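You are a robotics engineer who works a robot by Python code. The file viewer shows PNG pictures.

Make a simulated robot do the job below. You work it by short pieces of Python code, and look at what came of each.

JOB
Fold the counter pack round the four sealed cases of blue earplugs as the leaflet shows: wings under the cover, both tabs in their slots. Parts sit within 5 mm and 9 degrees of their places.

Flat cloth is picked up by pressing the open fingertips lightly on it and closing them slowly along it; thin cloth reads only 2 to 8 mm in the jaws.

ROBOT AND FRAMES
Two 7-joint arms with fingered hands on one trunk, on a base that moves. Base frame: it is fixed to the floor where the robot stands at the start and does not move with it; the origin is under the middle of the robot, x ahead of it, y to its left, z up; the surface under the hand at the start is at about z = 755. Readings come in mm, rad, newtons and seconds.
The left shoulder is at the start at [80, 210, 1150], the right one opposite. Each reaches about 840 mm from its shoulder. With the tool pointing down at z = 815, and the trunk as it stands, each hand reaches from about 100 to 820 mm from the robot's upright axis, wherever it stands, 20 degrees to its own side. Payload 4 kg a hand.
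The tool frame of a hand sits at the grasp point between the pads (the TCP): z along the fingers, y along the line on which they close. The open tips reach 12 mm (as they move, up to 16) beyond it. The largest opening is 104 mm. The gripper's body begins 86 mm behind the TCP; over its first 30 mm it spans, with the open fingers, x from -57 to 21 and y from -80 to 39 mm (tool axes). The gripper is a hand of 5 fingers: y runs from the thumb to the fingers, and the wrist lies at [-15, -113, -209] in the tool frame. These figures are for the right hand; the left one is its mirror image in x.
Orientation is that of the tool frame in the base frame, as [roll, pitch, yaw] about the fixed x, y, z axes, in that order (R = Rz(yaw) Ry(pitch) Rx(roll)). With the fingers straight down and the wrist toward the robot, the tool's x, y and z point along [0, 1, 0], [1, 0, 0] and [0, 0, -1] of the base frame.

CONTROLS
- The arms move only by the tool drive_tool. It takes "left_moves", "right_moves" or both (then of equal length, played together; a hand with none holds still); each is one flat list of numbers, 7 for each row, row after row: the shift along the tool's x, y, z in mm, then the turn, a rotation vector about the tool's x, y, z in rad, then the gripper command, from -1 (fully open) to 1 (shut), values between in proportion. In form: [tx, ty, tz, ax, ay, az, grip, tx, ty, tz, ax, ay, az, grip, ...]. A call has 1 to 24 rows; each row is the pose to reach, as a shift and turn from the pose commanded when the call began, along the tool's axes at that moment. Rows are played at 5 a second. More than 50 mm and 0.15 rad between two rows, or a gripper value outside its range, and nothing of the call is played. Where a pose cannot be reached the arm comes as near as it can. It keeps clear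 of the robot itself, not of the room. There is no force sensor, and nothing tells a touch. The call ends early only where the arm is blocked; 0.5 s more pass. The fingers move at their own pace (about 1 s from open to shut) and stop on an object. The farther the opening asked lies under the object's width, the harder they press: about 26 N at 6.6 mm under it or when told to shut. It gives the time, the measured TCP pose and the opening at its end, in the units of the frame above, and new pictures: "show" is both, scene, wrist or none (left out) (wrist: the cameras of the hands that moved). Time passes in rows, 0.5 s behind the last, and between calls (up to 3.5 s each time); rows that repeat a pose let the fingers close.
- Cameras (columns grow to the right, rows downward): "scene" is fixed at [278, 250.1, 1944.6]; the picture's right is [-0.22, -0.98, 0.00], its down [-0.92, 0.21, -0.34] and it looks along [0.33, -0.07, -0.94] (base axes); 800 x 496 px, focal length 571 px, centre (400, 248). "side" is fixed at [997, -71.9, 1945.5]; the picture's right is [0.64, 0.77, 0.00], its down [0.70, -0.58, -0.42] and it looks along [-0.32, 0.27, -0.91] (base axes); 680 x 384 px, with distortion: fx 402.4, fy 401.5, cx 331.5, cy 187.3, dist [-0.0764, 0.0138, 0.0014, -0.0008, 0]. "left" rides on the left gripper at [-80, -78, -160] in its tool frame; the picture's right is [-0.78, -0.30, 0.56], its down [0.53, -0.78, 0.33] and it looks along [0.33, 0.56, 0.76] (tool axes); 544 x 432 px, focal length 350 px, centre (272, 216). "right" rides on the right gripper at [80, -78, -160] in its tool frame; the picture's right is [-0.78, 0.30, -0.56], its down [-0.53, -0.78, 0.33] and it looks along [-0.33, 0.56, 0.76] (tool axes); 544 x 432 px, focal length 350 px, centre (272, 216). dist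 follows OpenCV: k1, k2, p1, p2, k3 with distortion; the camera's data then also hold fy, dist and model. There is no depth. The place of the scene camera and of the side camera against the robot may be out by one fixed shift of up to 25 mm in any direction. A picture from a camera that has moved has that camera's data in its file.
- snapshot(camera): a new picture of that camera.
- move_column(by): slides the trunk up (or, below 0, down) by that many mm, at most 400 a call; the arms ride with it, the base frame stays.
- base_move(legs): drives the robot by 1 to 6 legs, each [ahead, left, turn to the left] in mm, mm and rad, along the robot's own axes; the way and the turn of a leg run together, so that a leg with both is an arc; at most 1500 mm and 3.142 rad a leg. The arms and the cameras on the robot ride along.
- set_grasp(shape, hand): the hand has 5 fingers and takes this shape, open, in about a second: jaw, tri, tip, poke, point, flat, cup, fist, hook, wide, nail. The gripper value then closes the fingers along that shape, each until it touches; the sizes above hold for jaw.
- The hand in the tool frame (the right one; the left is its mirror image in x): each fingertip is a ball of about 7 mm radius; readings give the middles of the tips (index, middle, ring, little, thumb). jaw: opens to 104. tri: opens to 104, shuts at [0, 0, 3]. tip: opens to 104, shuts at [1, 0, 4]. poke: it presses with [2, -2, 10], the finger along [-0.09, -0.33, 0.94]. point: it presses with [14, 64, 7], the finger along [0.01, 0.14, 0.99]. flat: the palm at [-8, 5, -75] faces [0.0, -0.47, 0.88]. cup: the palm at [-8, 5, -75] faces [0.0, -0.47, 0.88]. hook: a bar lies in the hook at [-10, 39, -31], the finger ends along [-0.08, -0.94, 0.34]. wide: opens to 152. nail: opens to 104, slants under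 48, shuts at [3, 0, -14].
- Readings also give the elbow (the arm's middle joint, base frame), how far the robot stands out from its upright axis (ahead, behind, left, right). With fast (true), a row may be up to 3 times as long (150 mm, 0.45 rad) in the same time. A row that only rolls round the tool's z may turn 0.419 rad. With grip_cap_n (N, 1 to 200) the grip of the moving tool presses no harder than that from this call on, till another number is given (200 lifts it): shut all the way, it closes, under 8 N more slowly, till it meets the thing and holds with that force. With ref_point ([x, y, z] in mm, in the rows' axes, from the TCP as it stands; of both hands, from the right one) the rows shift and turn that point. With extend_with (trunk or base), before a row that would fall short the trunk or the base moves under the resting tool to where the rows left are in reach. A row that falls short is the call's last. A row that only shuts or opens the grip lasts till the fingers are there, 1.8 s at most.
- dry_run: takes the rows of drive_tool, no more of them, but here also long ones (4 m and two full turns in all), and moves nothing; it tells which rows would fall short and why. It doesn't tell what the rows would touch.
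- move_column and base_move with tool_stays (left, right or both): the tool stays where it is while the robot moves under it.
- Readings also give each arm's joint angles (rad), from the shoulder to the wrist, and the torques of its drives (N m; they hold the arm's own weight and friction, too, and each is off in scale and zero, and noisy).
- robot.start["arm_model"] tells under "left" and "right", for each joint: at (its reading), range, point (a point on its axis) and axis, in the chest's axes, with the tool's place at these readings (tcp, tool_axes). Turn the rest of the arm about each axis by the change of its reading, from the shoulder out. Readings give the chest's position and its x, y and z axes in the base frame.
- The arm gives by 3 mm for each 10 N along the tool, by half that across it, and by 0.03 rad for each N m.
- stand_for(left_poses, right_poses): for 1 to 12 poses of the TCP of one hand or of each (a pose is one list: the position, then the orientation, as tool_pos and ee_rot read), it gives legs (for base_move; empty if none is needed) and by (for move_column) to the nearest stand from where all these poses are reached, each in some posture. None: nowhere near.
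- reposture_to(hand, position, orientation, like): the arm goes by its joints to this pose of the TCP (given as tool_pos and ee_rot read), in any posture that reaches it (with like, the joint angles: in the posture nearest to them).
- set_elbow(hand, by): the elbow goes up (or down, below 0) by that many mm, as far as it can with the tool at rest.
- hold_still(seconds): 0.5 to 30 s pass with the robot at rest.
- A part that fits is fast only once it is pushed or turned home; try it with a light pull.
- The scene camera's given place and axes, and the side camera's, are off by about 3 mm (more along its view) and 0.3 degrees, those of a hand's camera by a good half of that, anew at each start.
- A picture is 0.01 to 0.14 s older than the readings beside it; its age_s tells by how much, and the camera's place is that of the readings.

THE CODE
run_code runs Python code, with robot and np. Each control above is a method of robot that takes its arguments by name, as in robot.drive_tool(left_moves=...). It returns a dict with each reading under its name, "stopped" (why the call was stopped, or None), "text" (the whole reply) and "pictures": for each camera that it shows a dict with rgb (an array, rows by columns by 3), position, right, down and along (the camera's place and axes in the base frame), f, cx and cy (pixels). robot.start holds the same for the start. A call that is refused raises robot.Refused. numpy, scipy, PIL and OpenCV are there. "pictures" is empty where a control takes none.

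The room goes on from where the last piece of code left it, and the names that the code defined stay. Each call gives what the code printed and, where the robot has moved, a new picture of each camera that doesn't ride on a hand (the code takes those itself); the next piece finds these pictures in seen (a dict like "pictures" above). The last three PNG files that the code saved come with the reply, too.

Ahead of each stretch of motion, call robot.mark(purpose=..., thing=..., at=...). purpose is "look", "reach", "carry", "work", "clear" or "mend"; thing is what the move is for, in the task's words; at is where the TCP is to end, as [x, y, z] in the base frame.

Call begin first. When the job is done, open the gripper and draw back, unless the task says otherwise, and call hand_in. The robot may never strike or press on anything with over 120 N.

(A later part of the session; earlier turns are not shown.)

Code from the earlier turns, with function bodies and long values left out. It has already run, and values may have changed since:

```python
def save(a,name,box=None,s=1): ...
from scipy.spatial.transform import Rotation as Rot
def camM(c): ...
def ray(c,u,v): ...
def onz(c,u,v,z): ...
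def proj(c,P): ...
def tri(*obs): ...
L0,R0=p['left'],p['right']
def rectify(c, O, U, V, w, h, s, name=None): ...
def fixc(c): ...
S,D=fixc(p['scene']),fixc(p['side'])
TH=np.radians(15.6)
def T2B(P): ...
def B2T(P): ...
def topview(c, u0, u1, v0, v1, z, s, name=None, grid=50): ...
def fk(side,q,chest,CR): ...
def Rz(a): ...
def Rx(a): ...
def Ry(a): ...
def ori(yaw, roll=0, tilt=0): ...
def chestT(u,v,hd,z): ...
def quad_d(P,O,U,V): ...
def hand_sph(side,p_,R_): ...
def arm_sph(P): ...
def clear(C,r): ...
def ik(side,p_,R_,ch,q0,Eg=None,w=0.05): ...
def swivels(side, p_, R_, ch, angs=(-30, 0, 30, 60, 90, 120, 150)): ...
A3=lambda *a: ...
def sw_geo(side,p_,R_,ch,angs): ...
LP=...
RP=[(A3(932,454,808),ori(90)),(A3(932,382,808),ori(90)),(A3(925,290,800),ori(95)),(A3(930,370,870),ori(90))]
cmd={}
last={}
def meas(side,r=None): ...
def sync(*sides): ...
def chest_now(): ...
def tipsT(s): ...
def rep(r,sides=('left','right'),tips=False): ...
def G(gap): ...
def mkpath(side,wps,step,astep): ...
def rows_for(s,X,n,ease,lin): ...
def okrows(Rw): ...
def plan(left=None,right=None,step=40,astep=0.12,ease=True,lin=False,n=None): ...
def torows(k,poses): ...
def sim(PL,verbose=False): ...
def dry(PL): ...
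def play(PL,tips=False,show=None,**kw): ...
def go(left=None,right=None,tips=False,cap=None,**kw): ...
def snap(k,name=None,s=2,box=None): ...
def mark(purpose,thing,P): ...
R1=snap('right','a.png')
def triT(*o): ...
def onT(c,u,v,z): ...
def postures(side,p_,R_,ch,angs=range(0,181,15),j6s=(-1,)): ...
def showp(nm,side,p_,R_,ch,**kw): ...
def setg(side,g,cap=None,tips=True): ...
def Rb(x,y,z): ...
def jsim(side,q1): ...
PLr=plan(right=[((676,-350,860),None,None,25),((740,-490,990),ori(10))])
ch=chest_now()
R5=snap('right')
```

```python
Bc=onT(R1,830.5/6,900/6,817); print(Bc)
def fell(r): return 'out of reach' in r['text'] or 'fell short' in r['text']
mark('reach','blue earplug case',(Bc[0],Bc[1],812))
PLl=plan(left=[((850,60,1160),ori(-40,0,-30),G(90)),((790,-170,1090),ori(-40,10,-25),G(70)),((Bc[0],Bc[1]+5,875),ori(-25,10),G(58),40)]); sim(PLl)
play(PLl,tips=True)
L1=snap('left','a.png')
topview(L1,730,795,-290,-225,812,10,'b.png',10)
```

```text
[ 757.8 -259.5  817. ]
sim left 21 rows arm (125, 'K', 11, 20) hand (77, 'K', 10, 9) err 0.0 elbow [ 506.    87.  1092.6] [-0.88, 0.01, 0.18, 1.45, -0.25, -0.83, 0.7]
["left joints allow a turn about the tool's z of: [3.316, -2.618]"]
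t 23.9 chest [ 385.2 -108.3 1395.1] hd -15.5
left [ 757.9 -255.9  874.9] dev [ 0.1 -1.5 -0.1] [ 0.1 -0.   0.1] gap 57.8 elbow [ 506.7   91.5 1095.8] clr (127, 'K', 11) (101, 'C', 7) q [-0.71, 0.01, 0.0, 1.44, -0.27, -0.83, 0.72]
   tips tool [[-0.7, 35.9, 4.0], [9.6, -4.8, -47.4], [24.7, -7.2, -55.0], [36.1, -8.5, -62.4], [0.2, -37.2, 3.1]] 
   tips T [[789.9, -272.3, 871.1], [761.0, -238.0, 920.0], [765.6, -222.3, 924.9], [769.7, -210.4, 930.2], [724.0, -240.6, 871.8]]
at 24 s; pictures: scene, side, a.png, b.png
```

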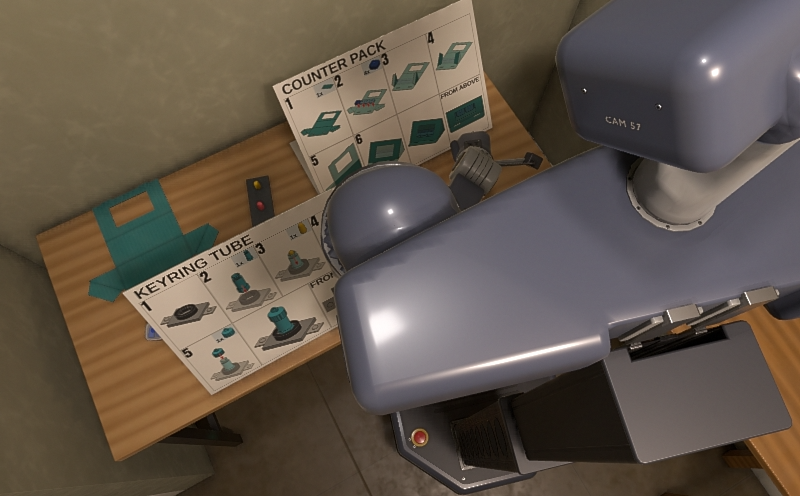

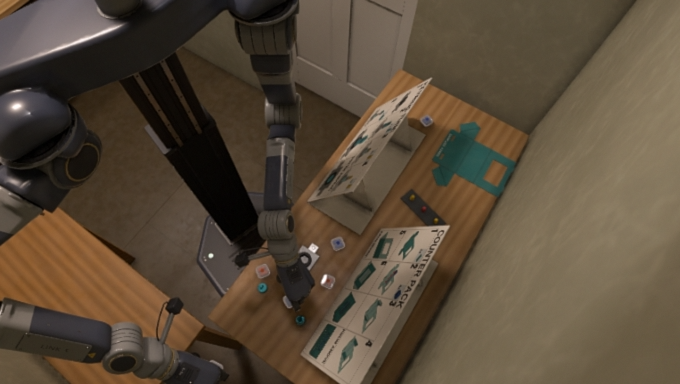

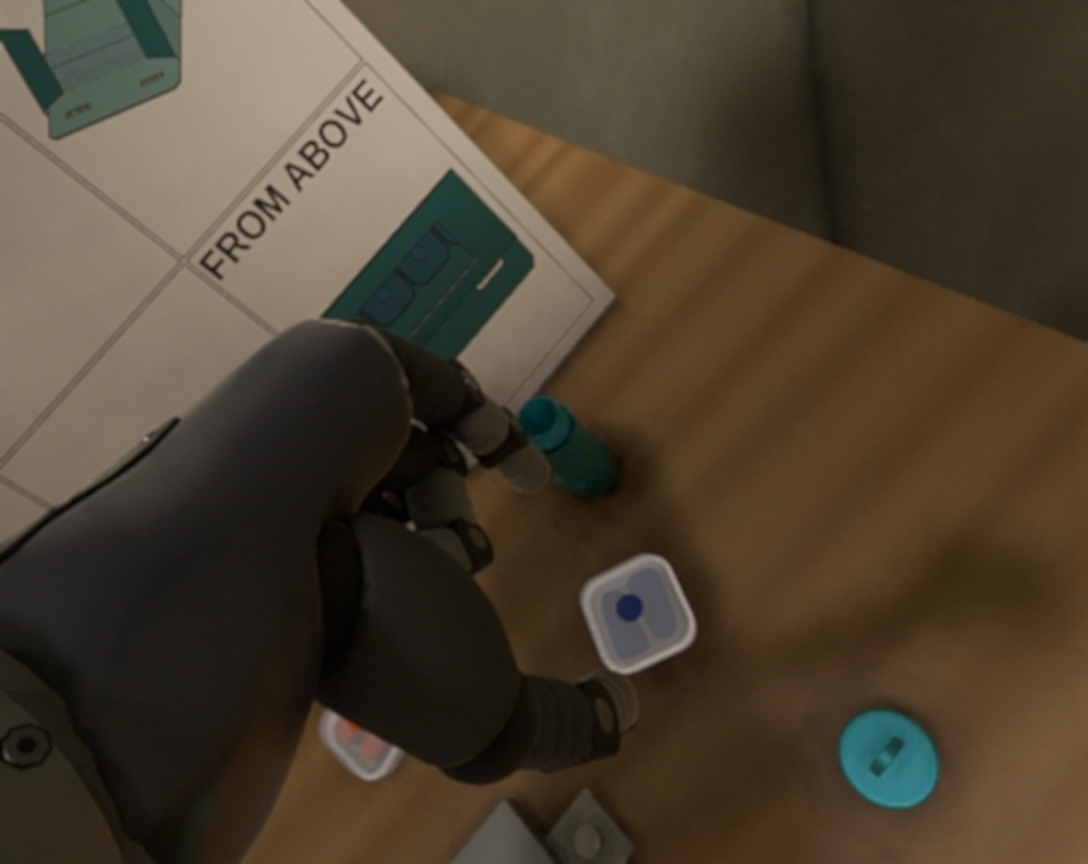

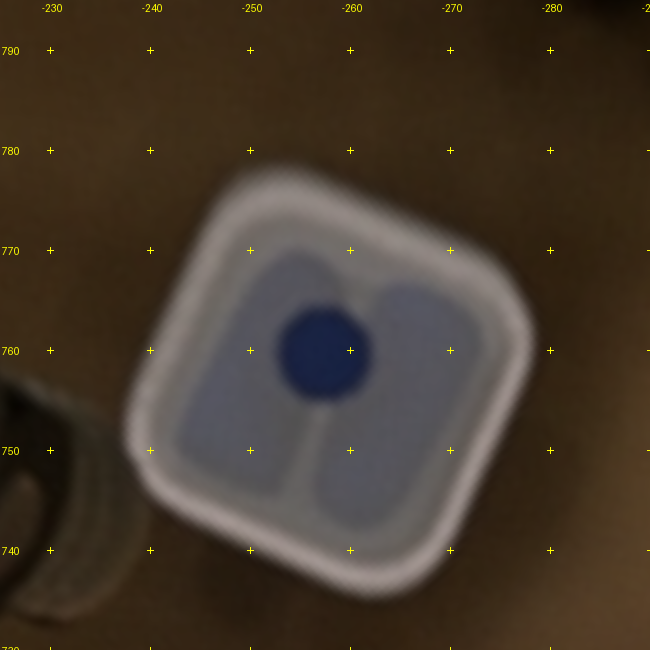

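```python
print('tube top',triT((R1,215.5,96),(L1,269.5,206)),'seal',triT((R1,138.4,150),(L1,314.6,303.7)))
Bc=onT(L1,314.6,303.7,817); print(Bc)
d=Rz(-25)@A3(1,0,0)
tg=A3(Bc[0],Bc[1]+0.7,812.5)-0.5*d
r=go(left=[((tg[0],tg[1]+2,845),ori(-25,10),G(47),20),(tg,None,G(47),11)],tips=True)
L2=snap('left'); save(L2,'a.png',(150,160,400,380),4)
```

```text
tube top (array([ 811.3, -287.8,  856.4]), [0.1, 0.1]) seal (array([ 755.6, -258.7,  820.7]), [0.8, 0.8])
[ 757.3 -257.7  817. ]
["left joints allow a turn about the tool's z of: [0.175, -2.094]"]
t 25.2 chest [ 385.2 -108.3 1395.2] hd -15.5
left [ 755.7 -258.2  812. ] dev [-1.1 -1.4 -0.5] [ 0.1 -0.   0.1] gap 44.0 elbow [ 509.3   81.9 1093.2] clr (110, 'K', 11) (72, 'C', 7) q [-0.71, 0.04, -0.0, 1.2, -0.34, -0.63, 0.82]
   tips tool [[0.6, 31.2, 4.8], [9.6, -4.8, -47.4], [24.7, -7.2, -55.0], [37.3, -7.3, -62.0], [0.0, -30.9, 4.1]] 
   tips T [[783.9, -271.6, 807.1], [758.8, -240.3, 857.1], [763.4, -224.6, 862.0], [769.1, -212.2, 866.7], [727.4, -245.8, 808.0]]
at 25 s; pictures: scene, side, a.png
```

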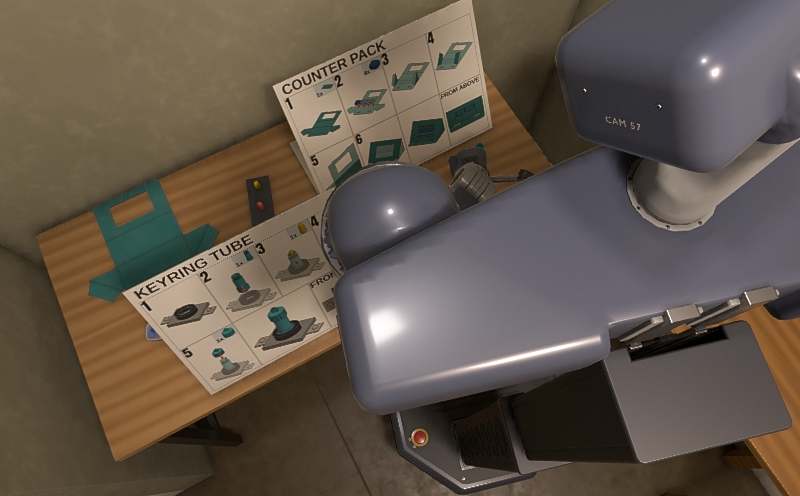

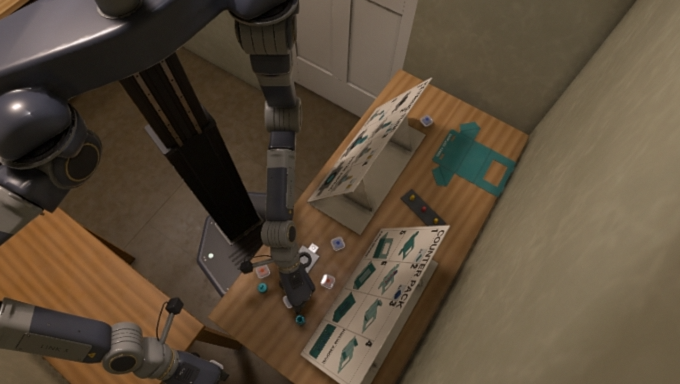

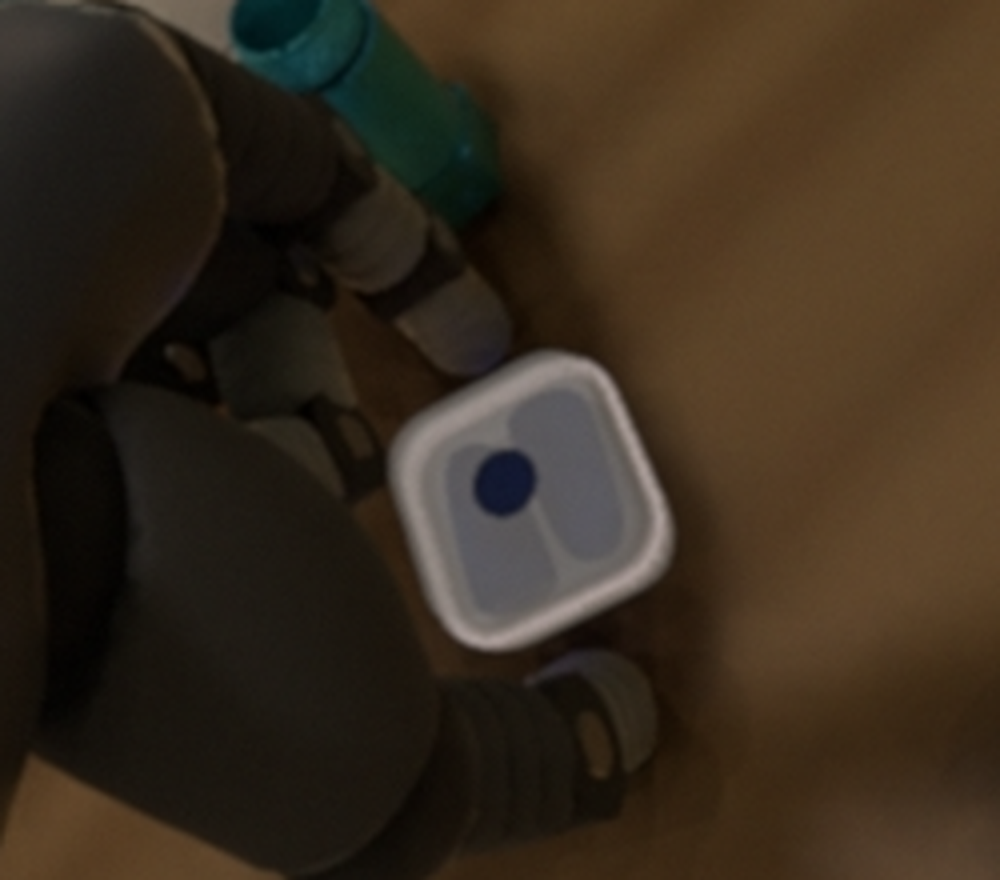

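```python
setg('left',1.0,10)
L3=snap('left'); save(L3,'a.png',(150,160,400,380),4)
im=np.asarray(L0['rgb']).astype(float); save(np.clip(255*(im/110)**0.8,0,255),'b.png',(200,0,544,432),3)
topview(L3,730,790,-290,-230,812,10,'c.png',10)
```

```text
["left joints allow a turn about the tool's z of: [0.175, -2.094]"]
t 26.7 chest [ 385.2 -108.3 1395.1] hd -15.5
left [ 755.5 -258.3  812. ] dev [-1.3 -1.5 -0.5] [ 0.1 -0.   0.1] gap 29.0 elbow [ 509.3   81.9 1093.2] clr (110, 'K', 11) (72, 'C', 7) q [-0.71, 0.04, -0.0, 1.2, -0.35, -0.63, 0.82]
   tips tool [[-0.8, 22.3, 4.5], [9.2, -1.9, -53.2], [25.0, -6.6, -61.4], [36.1, -8.2, -67.2], [0.1, -22.9, 3.6]] 
   tips T [[775.0, -269.1, 807.7], [761.4, -241.0, 862.8], [764.3, -223.6, 868.2], [767.9, -212.2, 872.0], [734.5, -249.1, 808.4]]
at 27 s; pictures: scene, side, a.png, b.png, c.png
```

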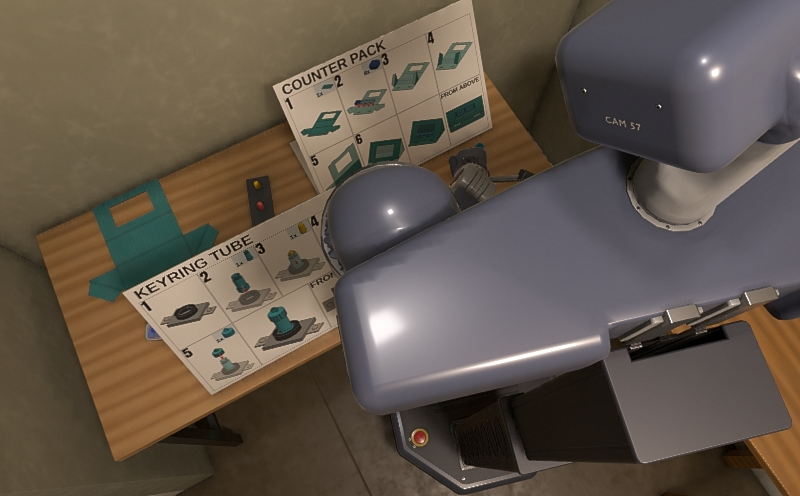

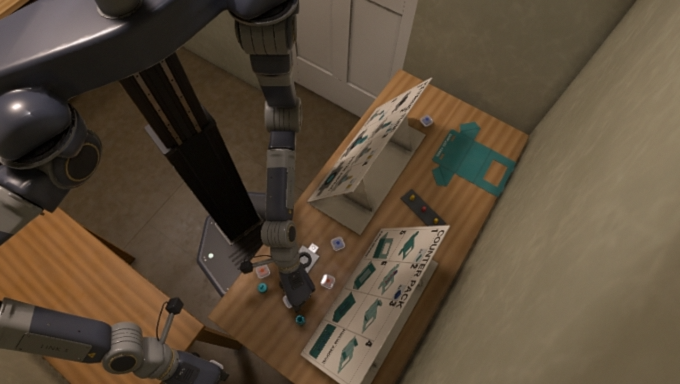

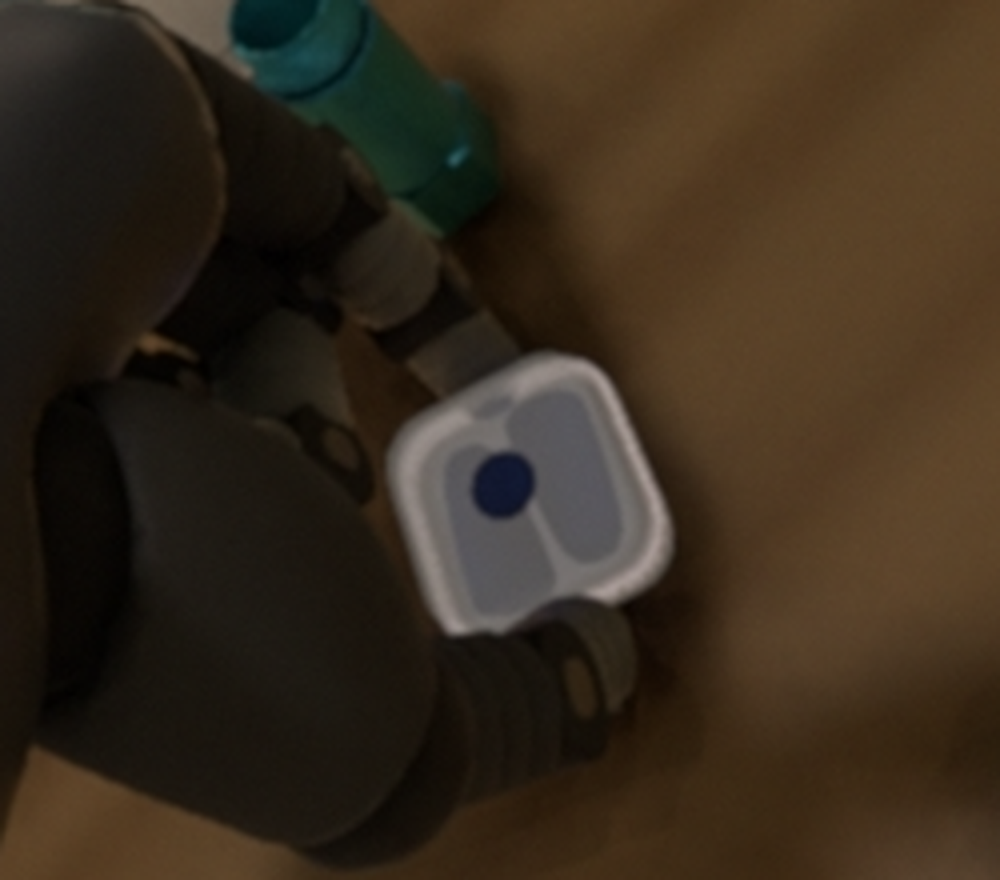

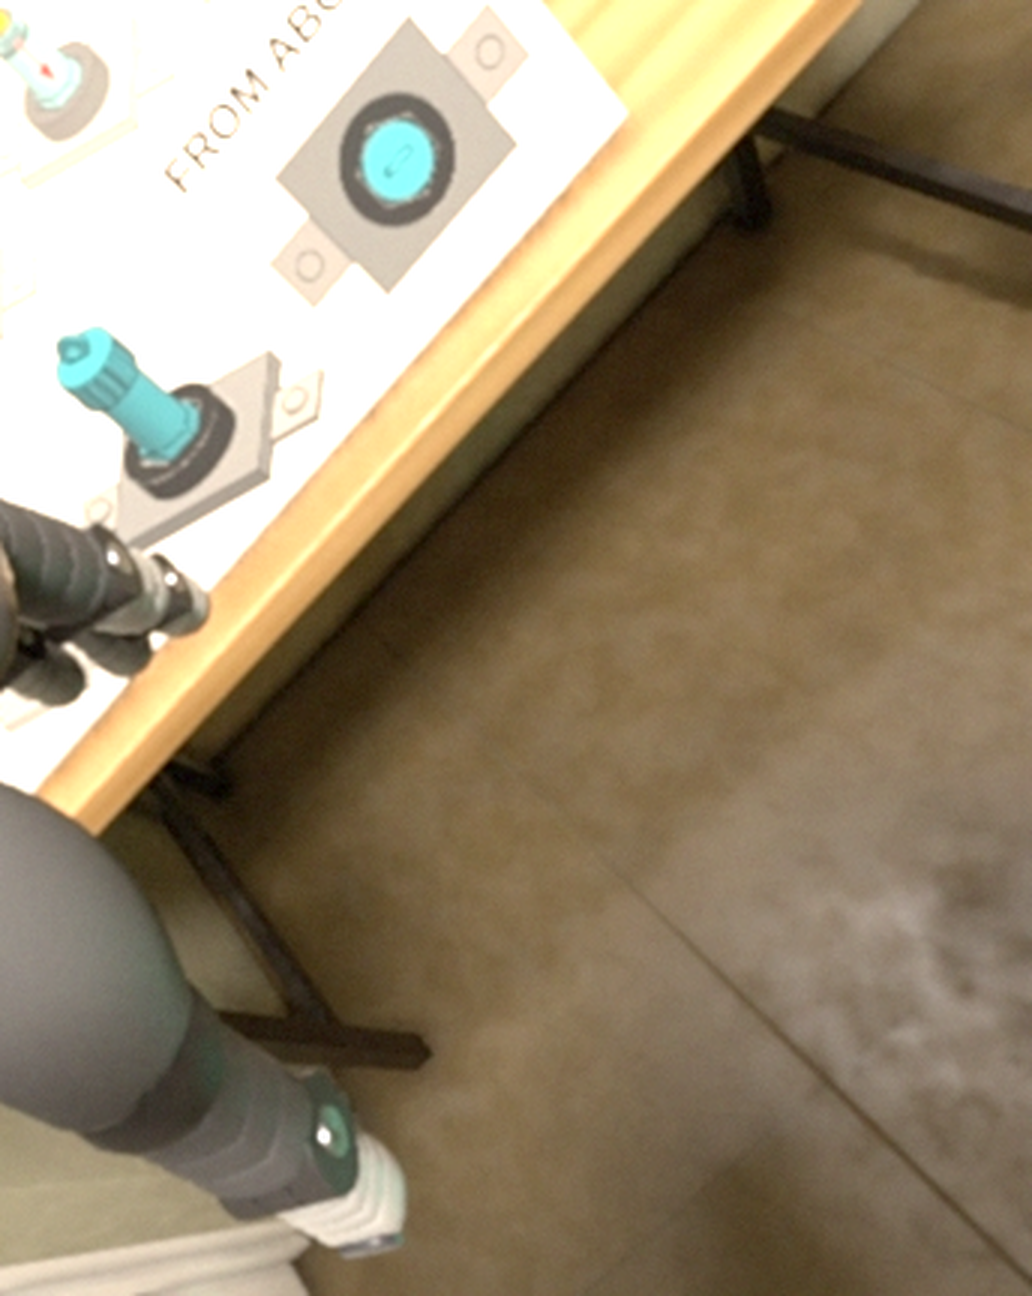

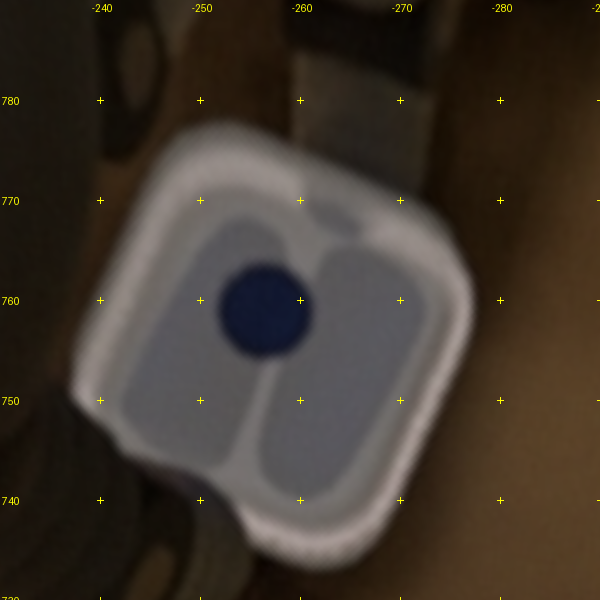

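```python
sealB=onT(L3,150+503/4,160+485/4,817); pL,RL=meas('left'); inL=(sealB-pL)@RL; print(sealB,inL)
Dn=snap('side'); Dm=dict(Dn); Dm['position']=Dn['position']-A3(399,1,0)
print(tri((D,186,178),(Dm,232,243)))
for uv in ((186,178),(212,160),(165,157)): print(onz(D,*uv,280))
out=[]
for u in (520,560,600):
  for v in (200,240,280):
    for hd in (10,20,30,40):
      for z in (1400,1430,1460):
        ch_=chestT(u,v,hd,z)
        l=[sw_geo('left',*x,ch_,(0,20,40,60)) for x in LP]; r=[sw_geo('right',*x,ch_,(0,30,60,90)) for x in RP]
        if any(x is None for x in l+r): continue
        l=np.min(l,0); r=np.min(r,0)
        out.append((round(min(l[:3].min(),r[2:].min())+0.2*r[1]+0.1*l[3]),u,v,hd,z,l,r))
out.sort(key=lambda x:-x[0])
for o in out[:12]: print(o)
ch=chest_now()
for zz in (1085,):
  PL=plan(left=[((753,-256,870),None,None,25),((790,-150,1000),ori(-35,10)),(Rb(420,125,zz),ori(-45,10))],right=[(Rb(420,-150,zz),ori(30))]); sim(PL); dry(PL)
```

```text
[ 755.8 -256.9  817. ] [ 0.5 -0.3 -5.2]
(array([-48.8, -72. , 278.5]), [5.3, 5.3])
[-47.7 -66.7 280. ]
[-49.9  78.6 280. ]
[-210.8  -86.7  280. ]
(40, 520, 240, 30, 1460, array([34, 42, 50, 21]), array([ 0, 17, 52, 49]))
(40, 560, 280, 40, 1460, array([41, 50, 38, -5]), array([ 4, 14, 50, 49]))
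(39, 560, 240, 40, 1460, array([32, 40, 48, 29]), array([ 4, 20, 50, 44]))
(38, 560, 240, 30, 1460, array([32, 44, 55, 11]), array([ 2, 23, 48, 43]))
(37, 600, 240, 40, 1460, array([29, 41, 53, 20]), array([11, 31, 47, 35]))
(36, 600, 240, 30, 1460, array([29, 44, 57,  6]), array([ 8, 34, 44, 33]))
(36, 600, 280, 40, 1460, array([ 39,  52,  33, -17]), array([10, 21, 55, 46]))
(35, 520, 240, 40, 1430, array([33, 41, 48, 30]), array([-20,  -5,  42,  45]))
(35, 560, 240, 20, 1460, array([30, 45, 57,  3]), array([ 2, 24, 48, 46]))
(34, 520, 240, 30, 1430, array([33, 45, 56,  9]), array([-21,  -2,  46,  45]))
(34, 560, 200, 30, 1460, array([22, 33, 44, 49]), array([ 5, 33, 44, 38]))
(34, 600, 200, 40, 1460, array([20, 31, 41, 50]), array([13, 45, 39, 27]))
sim left 11 rows arm (102, 'K', 13, 6) hand (80, 'C', 7, 0) err 0.0 elbow [ 548.2   43.  1097.9] [-0.32, 0.21, 0.41, 2.0, 0.41, -1.71, -0.41]
sim right 11 rows arm (101, 'wallR', 6, 0) hand (214, 'wallR', 0, 0) err 0.0 elbow [ 522.  -578.2 1520.2] [0.8, 1.96, -2.35, 1.99, 0.78, -0.14, 1.04]
every row is in reach
left fingertips at the last pose, as now bent (base frame): [[838.0, 113.0, 1081.0], [825.0, 142.0, 1136.0], [830.0, 158.0, 1141.0], [835.0, 169.0, 1145.0], [799.0, 135.0, 1082.0]]
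right fingertips at the last pose, as now bent (base frame): [[835.0, -136.0, 1081.0], [826.0, -158.0, 1143.0], [836.0, -171.0, 1151.0], [844.0, -180.0, 1155.0], [805.0, -169.0, 1082.0]]
at 27 s; pictures: scene, side
```

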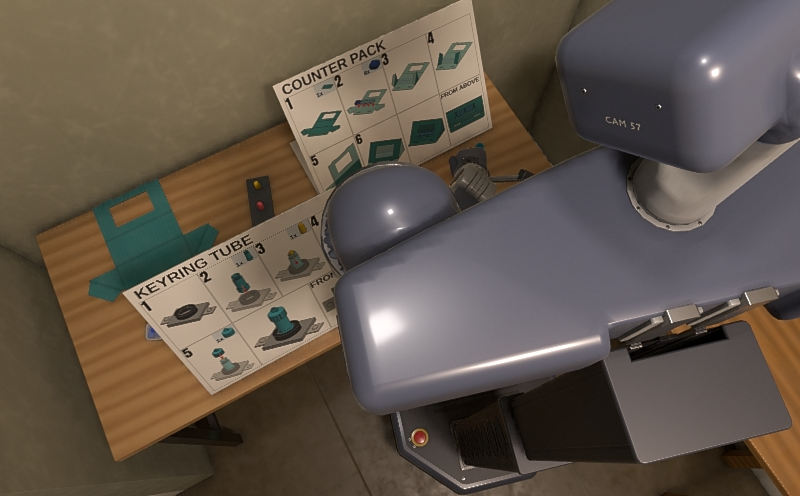

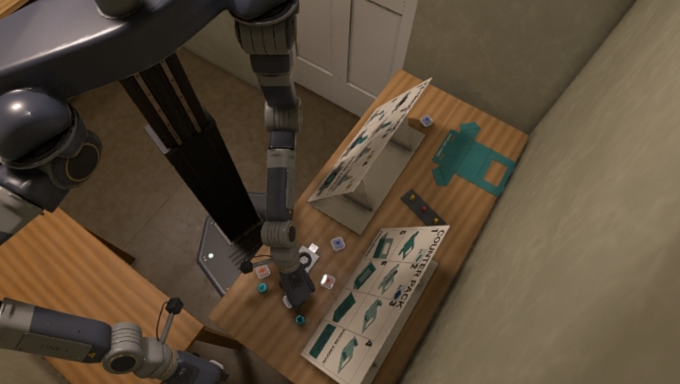

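```python
mark('carry','blue earplug cases',(931,455,814))
r=play(PL)
if not fell(r) and not r['stopped']:
    r=robot.move_column(by=55); rep(r)
    def leg_to(u,v,hd):
        c=chest_now(); x,y,h=last['r']['robot x, y, heading']; pos=B2T([x,y,0])[:2]; h0=h-TH; th=np.radians(hd)-h0
        d=Rot.from_euler('z',-h0).as_matrix()[:2,:2]@(A3(u,v)-pos)
        if abs(th)>1e-4: d=np.linalg.solve(np.array([[np.sin(th),np.cos(th)-1],[1-np.cos(th),np.sin(th)]])/th,d)
        return [float(d[0]),float(d[1]),float(th)]
    lg=leg_to(530,248,28); print(lg)
    r=robot.base_move(legs=[lg]); cmd.clear(); rep(r); sync()
    R6=snap('right','a.png'); L4=snap('left','b.png')
```

```text
["left joints allow a turn about the tool's z of: [3.316, -4.014]", "right joints allow a turn about the tool's z of: [2.443, -3.316]"]
t 31.2 chest [ 386.3 -107.7 1396. ] hd -15.5
left [ 825.  -100.5 1084.8] dev [ 1.7 -0.3 -0.2] [-0.1 -0.1  0.2] gap 29.2 elbow [ 548.2   42.9 1101. ] clr (127, 'K', 10) (91, 'K', 10) q [-0.35, 0.2, 0.44, 2.01, 0.4, -1.71, -0.41]
right [ 749.8 -365.9 1085.8] dev [ 0.1 -0.8  0.8] [ 0.   0.4 -0.2] gap 28.7 elbow [ 422.2 -616.4 1311.4] clr (110, 'wallR', 6) (224, 'C', 7) q [1.18, 1.27, -1.8, 2.0, 1.14, -0.85, 0.11]
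t 32.5 chest [ 386.8 -108.3 1450.3] hd -15.5
left [ 824.5 -101.4 1139.3] dev [ 1.2 -1.2 54.3] [-0.2 -0.   0.2] gap 29.2 elbow [ 546.5   38.9 1153.8] clr (168, 'K', 9) (135, 'K', 10) q [-0.4, 0.21, 0.5, 2.01, 0.39, -1.72, -0.42]
right [ 749.9 -366.4 1140.8] dev [ 0.2 -1.2 55.8] [ 0.1  0.4 -0.2] gap 29.5 elbow [ 417.5 -618.1 1367.5] clr (109, 'wallR', 6) (252, 'C', 7) q [1.17, 1.28, -1.8, 2.0, 1.14, -0.85, 0.11]
[189.94267718032063, 342.6210190899754, 0.7579635538695277]
t 35.5 chest [ 528.4  249.2 1449.2] hd 28.6
left [ 837.9  559.6 1141.1]  gap 31.0 elbow [ 542.7  466.4 1152.4] clr (33, 'wallL', 13) (31, 'wallL', 0) q [-0.4, 0.21, 0.5, 2.01, 0.39, -1.72, -0.42]
right [ 970.7  316.9 1141.1]  gap 28.5 elbow [ 911.1  -92.5 1368.2] clr (111, 'wallB', 13) (78, 'wallB', 7) q [1.17, 1.28, -1.8, 2.0, 1.14, -0.85, 0.11]
at 36 s; pictures: scene, side, a.png, b.png
```

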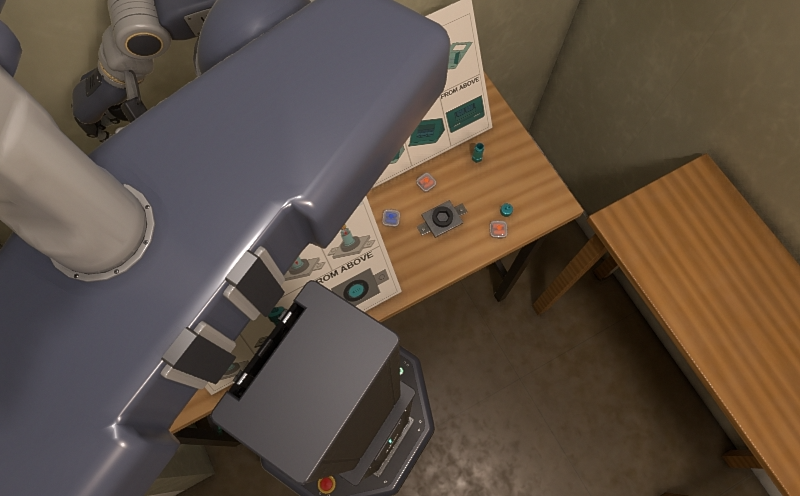

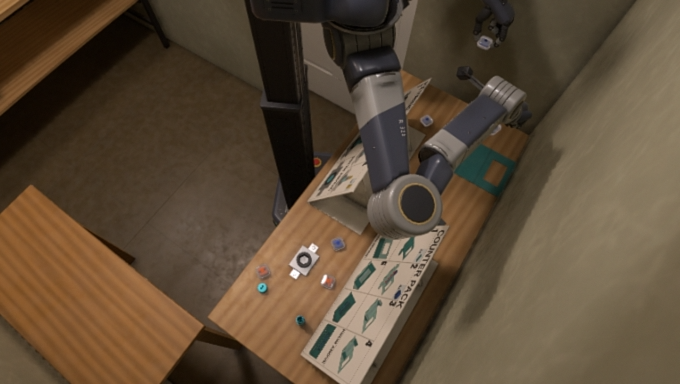

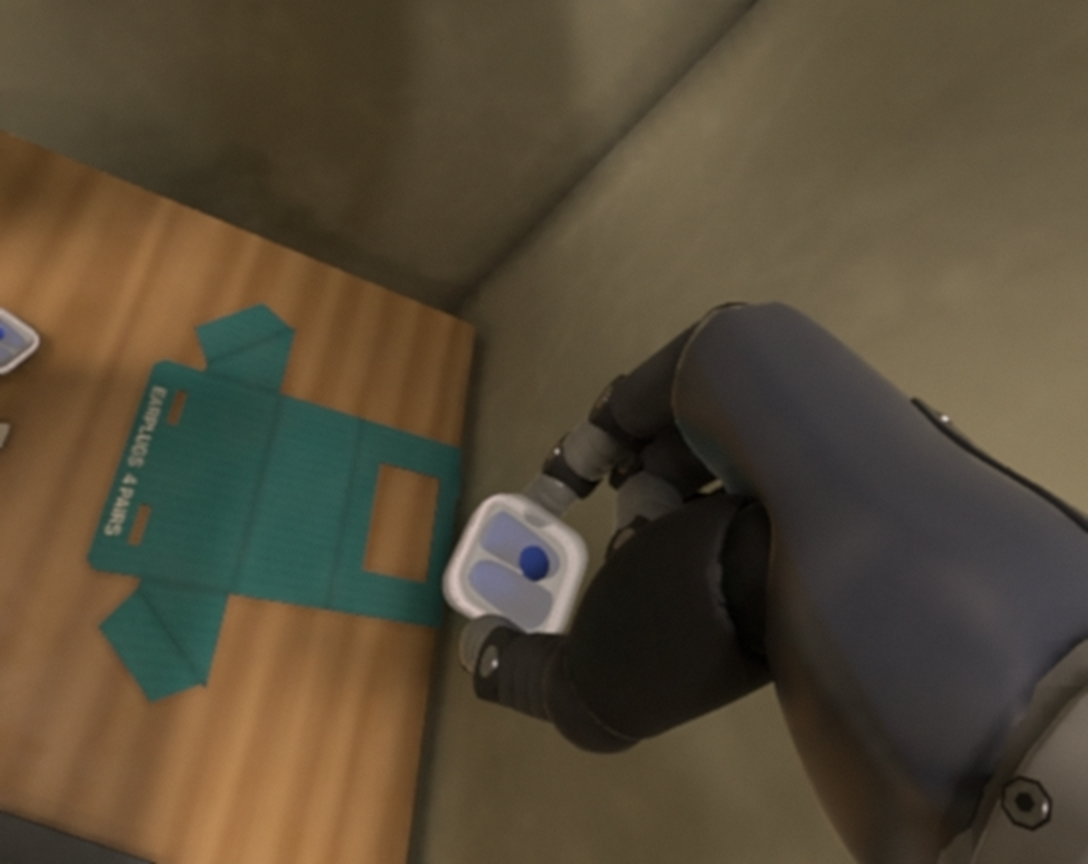

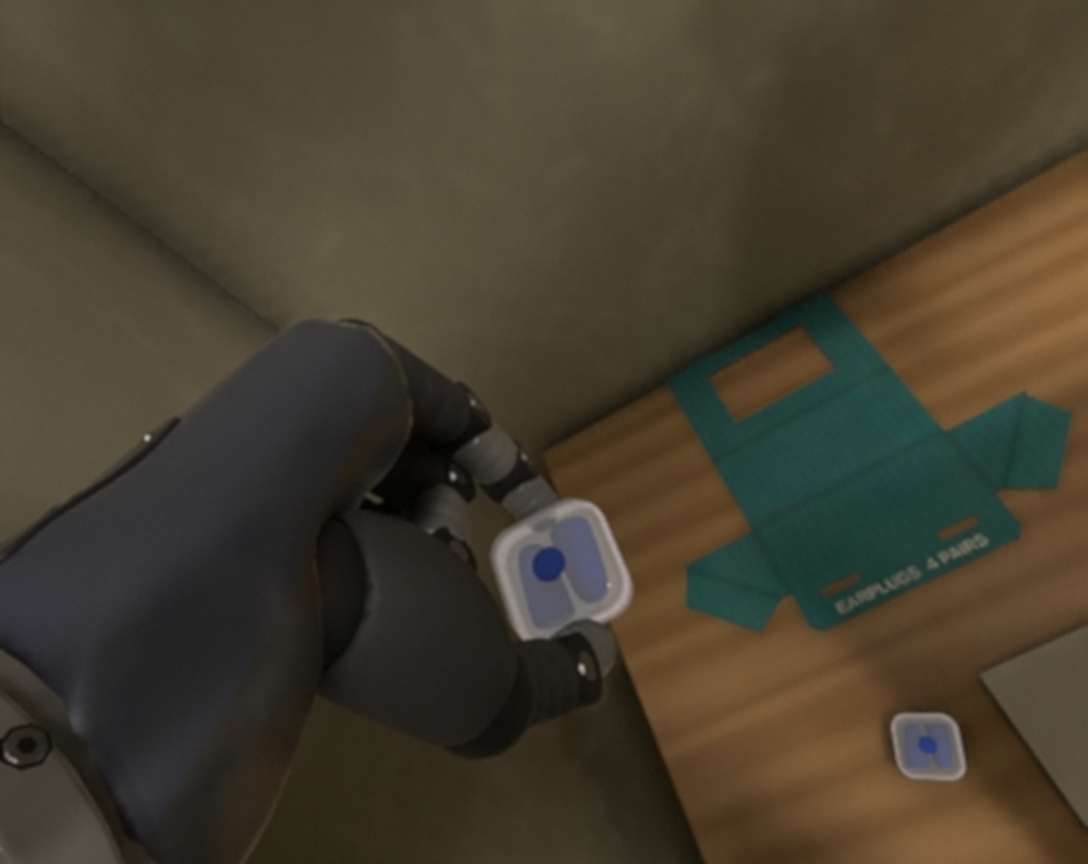

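```python
r=robot.snapshot(camera='right'); print(r['text'][:900]); R6=r['pictures']['right']; L4=snap('left')
if 'left_tool_pos' in r: rep(r); sync()
save(R6,'a.png',(30,140,250,360),6); save(L4,'b.png',(320,130,544,354),6)
```

```text
taken
at 36 s; pictures: a.png, b.png
```

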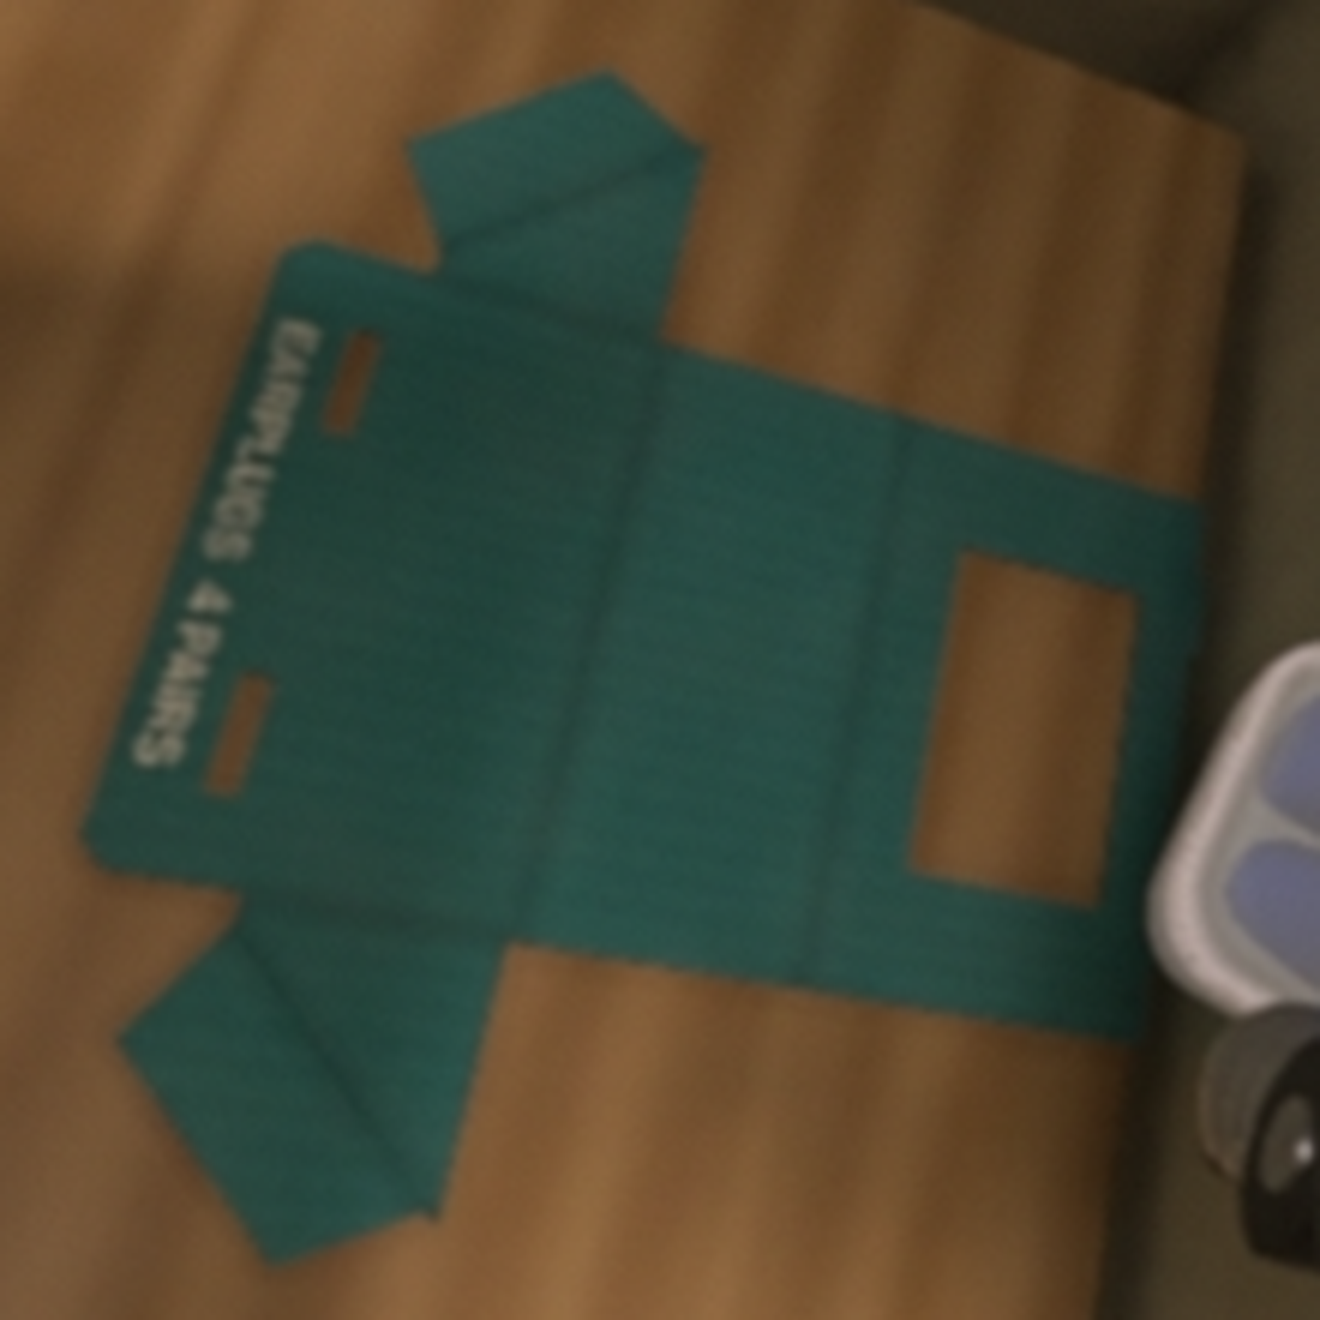

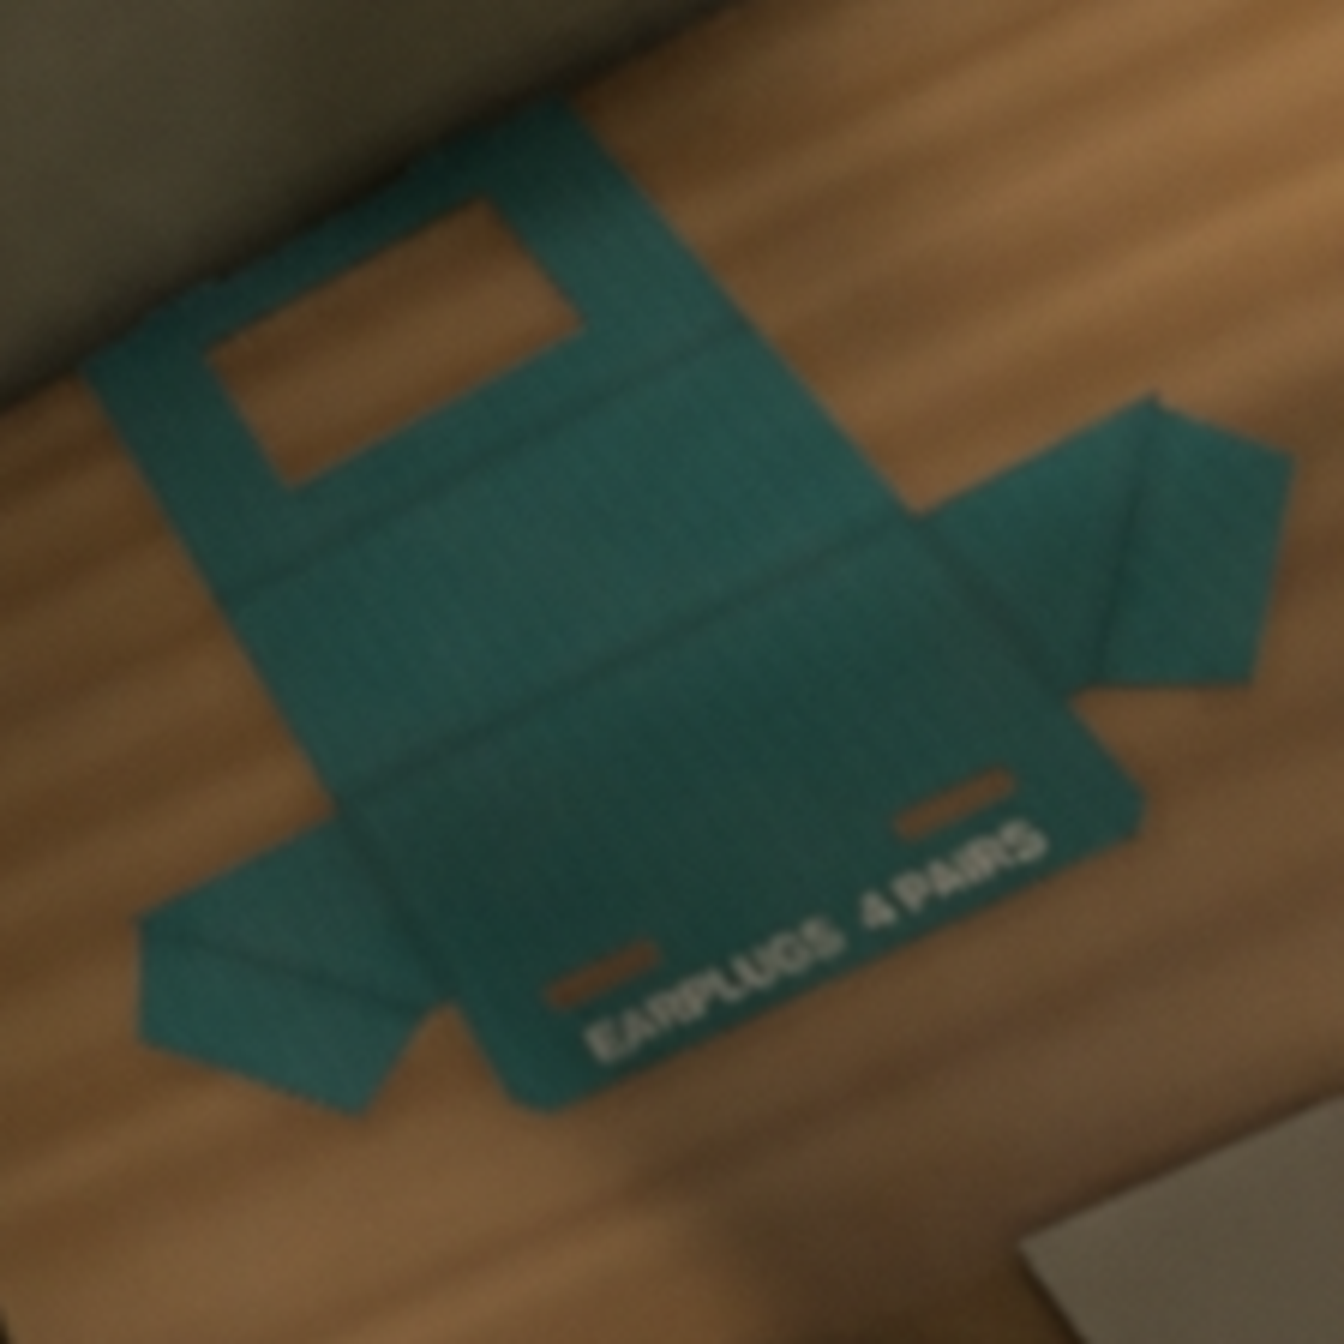

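```python
def px(box,s,x,y): return box[0]+(x+0.5)/s-0.5, box[1]+(y+0.5)/s-0.5
F={'Lw_near':((408,143),(362,1119)),'Lw_tip':((609,67),(137,1037)),'L_top':((708,148),(135,916)),'Rw_near':((117,1041),(1252,687)),'Rw_tip':((273,1270),(1296,457)),'R_top':((437,1221),(1157,391)),
'R_in':((509,943),(920,517)),'winNL':((961,549),(294,490)),'winNR':((909,871),(586,323)),'winFR':((1095,908),(482,197)),'winFL':((1139,597),(204,357)),'slotL':((353,385),(602,974)),'slotR':((238,736),(954,803))}
FT={}
for k,(a,b) in F.items():
    FT[k],e=triT((R6,*px((30,140),6,*a)),(L4,*px((320,130),6,*b))); print(k,FT[k],e)
print(B2T(R6['position']),B2T(L4['position']))
topview(R6,850,1120,280,600,799,4,'a.png',20);topview(L4,850,1120,280,600,799,4,'b.png',20)
# walls
print('corner',triT((R6,300,85),(L4,30,82)), 'table corner',triT((R6,237.5,162),(L4,272,226.5)))
def onplane(c,u,v,ax,val):
    o,d=ray(c,u,v); o,d=B2T(o),B2T(d); return o+d*(val-o[ax])/d[ax]
for uv in ((375,2),(300,85),(235,148)): print([onplane(R6,*uv,0,uu) for uu in (1110,1120)])
for uv in ((2,61),(135,163)): print([onplane(L4,*uv,0,uu) for uu in (1110,1120)])
```

```text
Lw_near [879.2 537.5 798.2] [0.8, 0.8]
Lw_tip [917.2 576.5 801.3] [1.5, 1.5]
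L_top [945.5 564.5 800.2] [1.2, 1.2]
Rw_near [883.8 325.8 794. ] [1.4, 1.4]
Rw_tip [923.7 287.3 795.7] [1.7, 1.7]
R_top [951.  299.8 797.1] [1.7, 1.7]
R_in [949.9 357.6 796.3] [1.1, 1.1]
winNL [1032.9  477.5  797.3] [1.0, 1.0]
winNR [1036.   391.8  797.1] [1.5, 1.5]
winFR [1087.3  393.3  794.3] [1.4, 1.4]
winFL [1085.6  479.8  794.5] [0.6, 0.6]
slotL [885.6 474.  797.3] [1.5, 1.5]
slotR [886.9 389.9 796.8] [1.8, 1.8]
[ 871.8  264.9 1301.3] [ 759.9  508.9 1312.5]
corner (array([1007.9,  586.9, 1164.4]), [88.1, 88.1]) table corner (array([1095.1,  635.1,  800.9]), [0.1, 0.1])
[array([1110. ,  715. , 1121.6]), array([1120. ,  733.9, 1114.1])]
[array([1110. ,  700.7,  966.7]), array([1120. ,  718.9,  952.6])]
[array([1110. ,  707.2,  745.2]), array([1120. ,  725.7,  721.9])]
[array([1110. ,  705.9, 1219.2]), array([1120. ,  711.6, 1216.5])]
[array([1110. ,  707.7, 1056.4]), array([1120. ,  713.3, 1049. ])]
at 36 s; pictures: a.png, b.png
```

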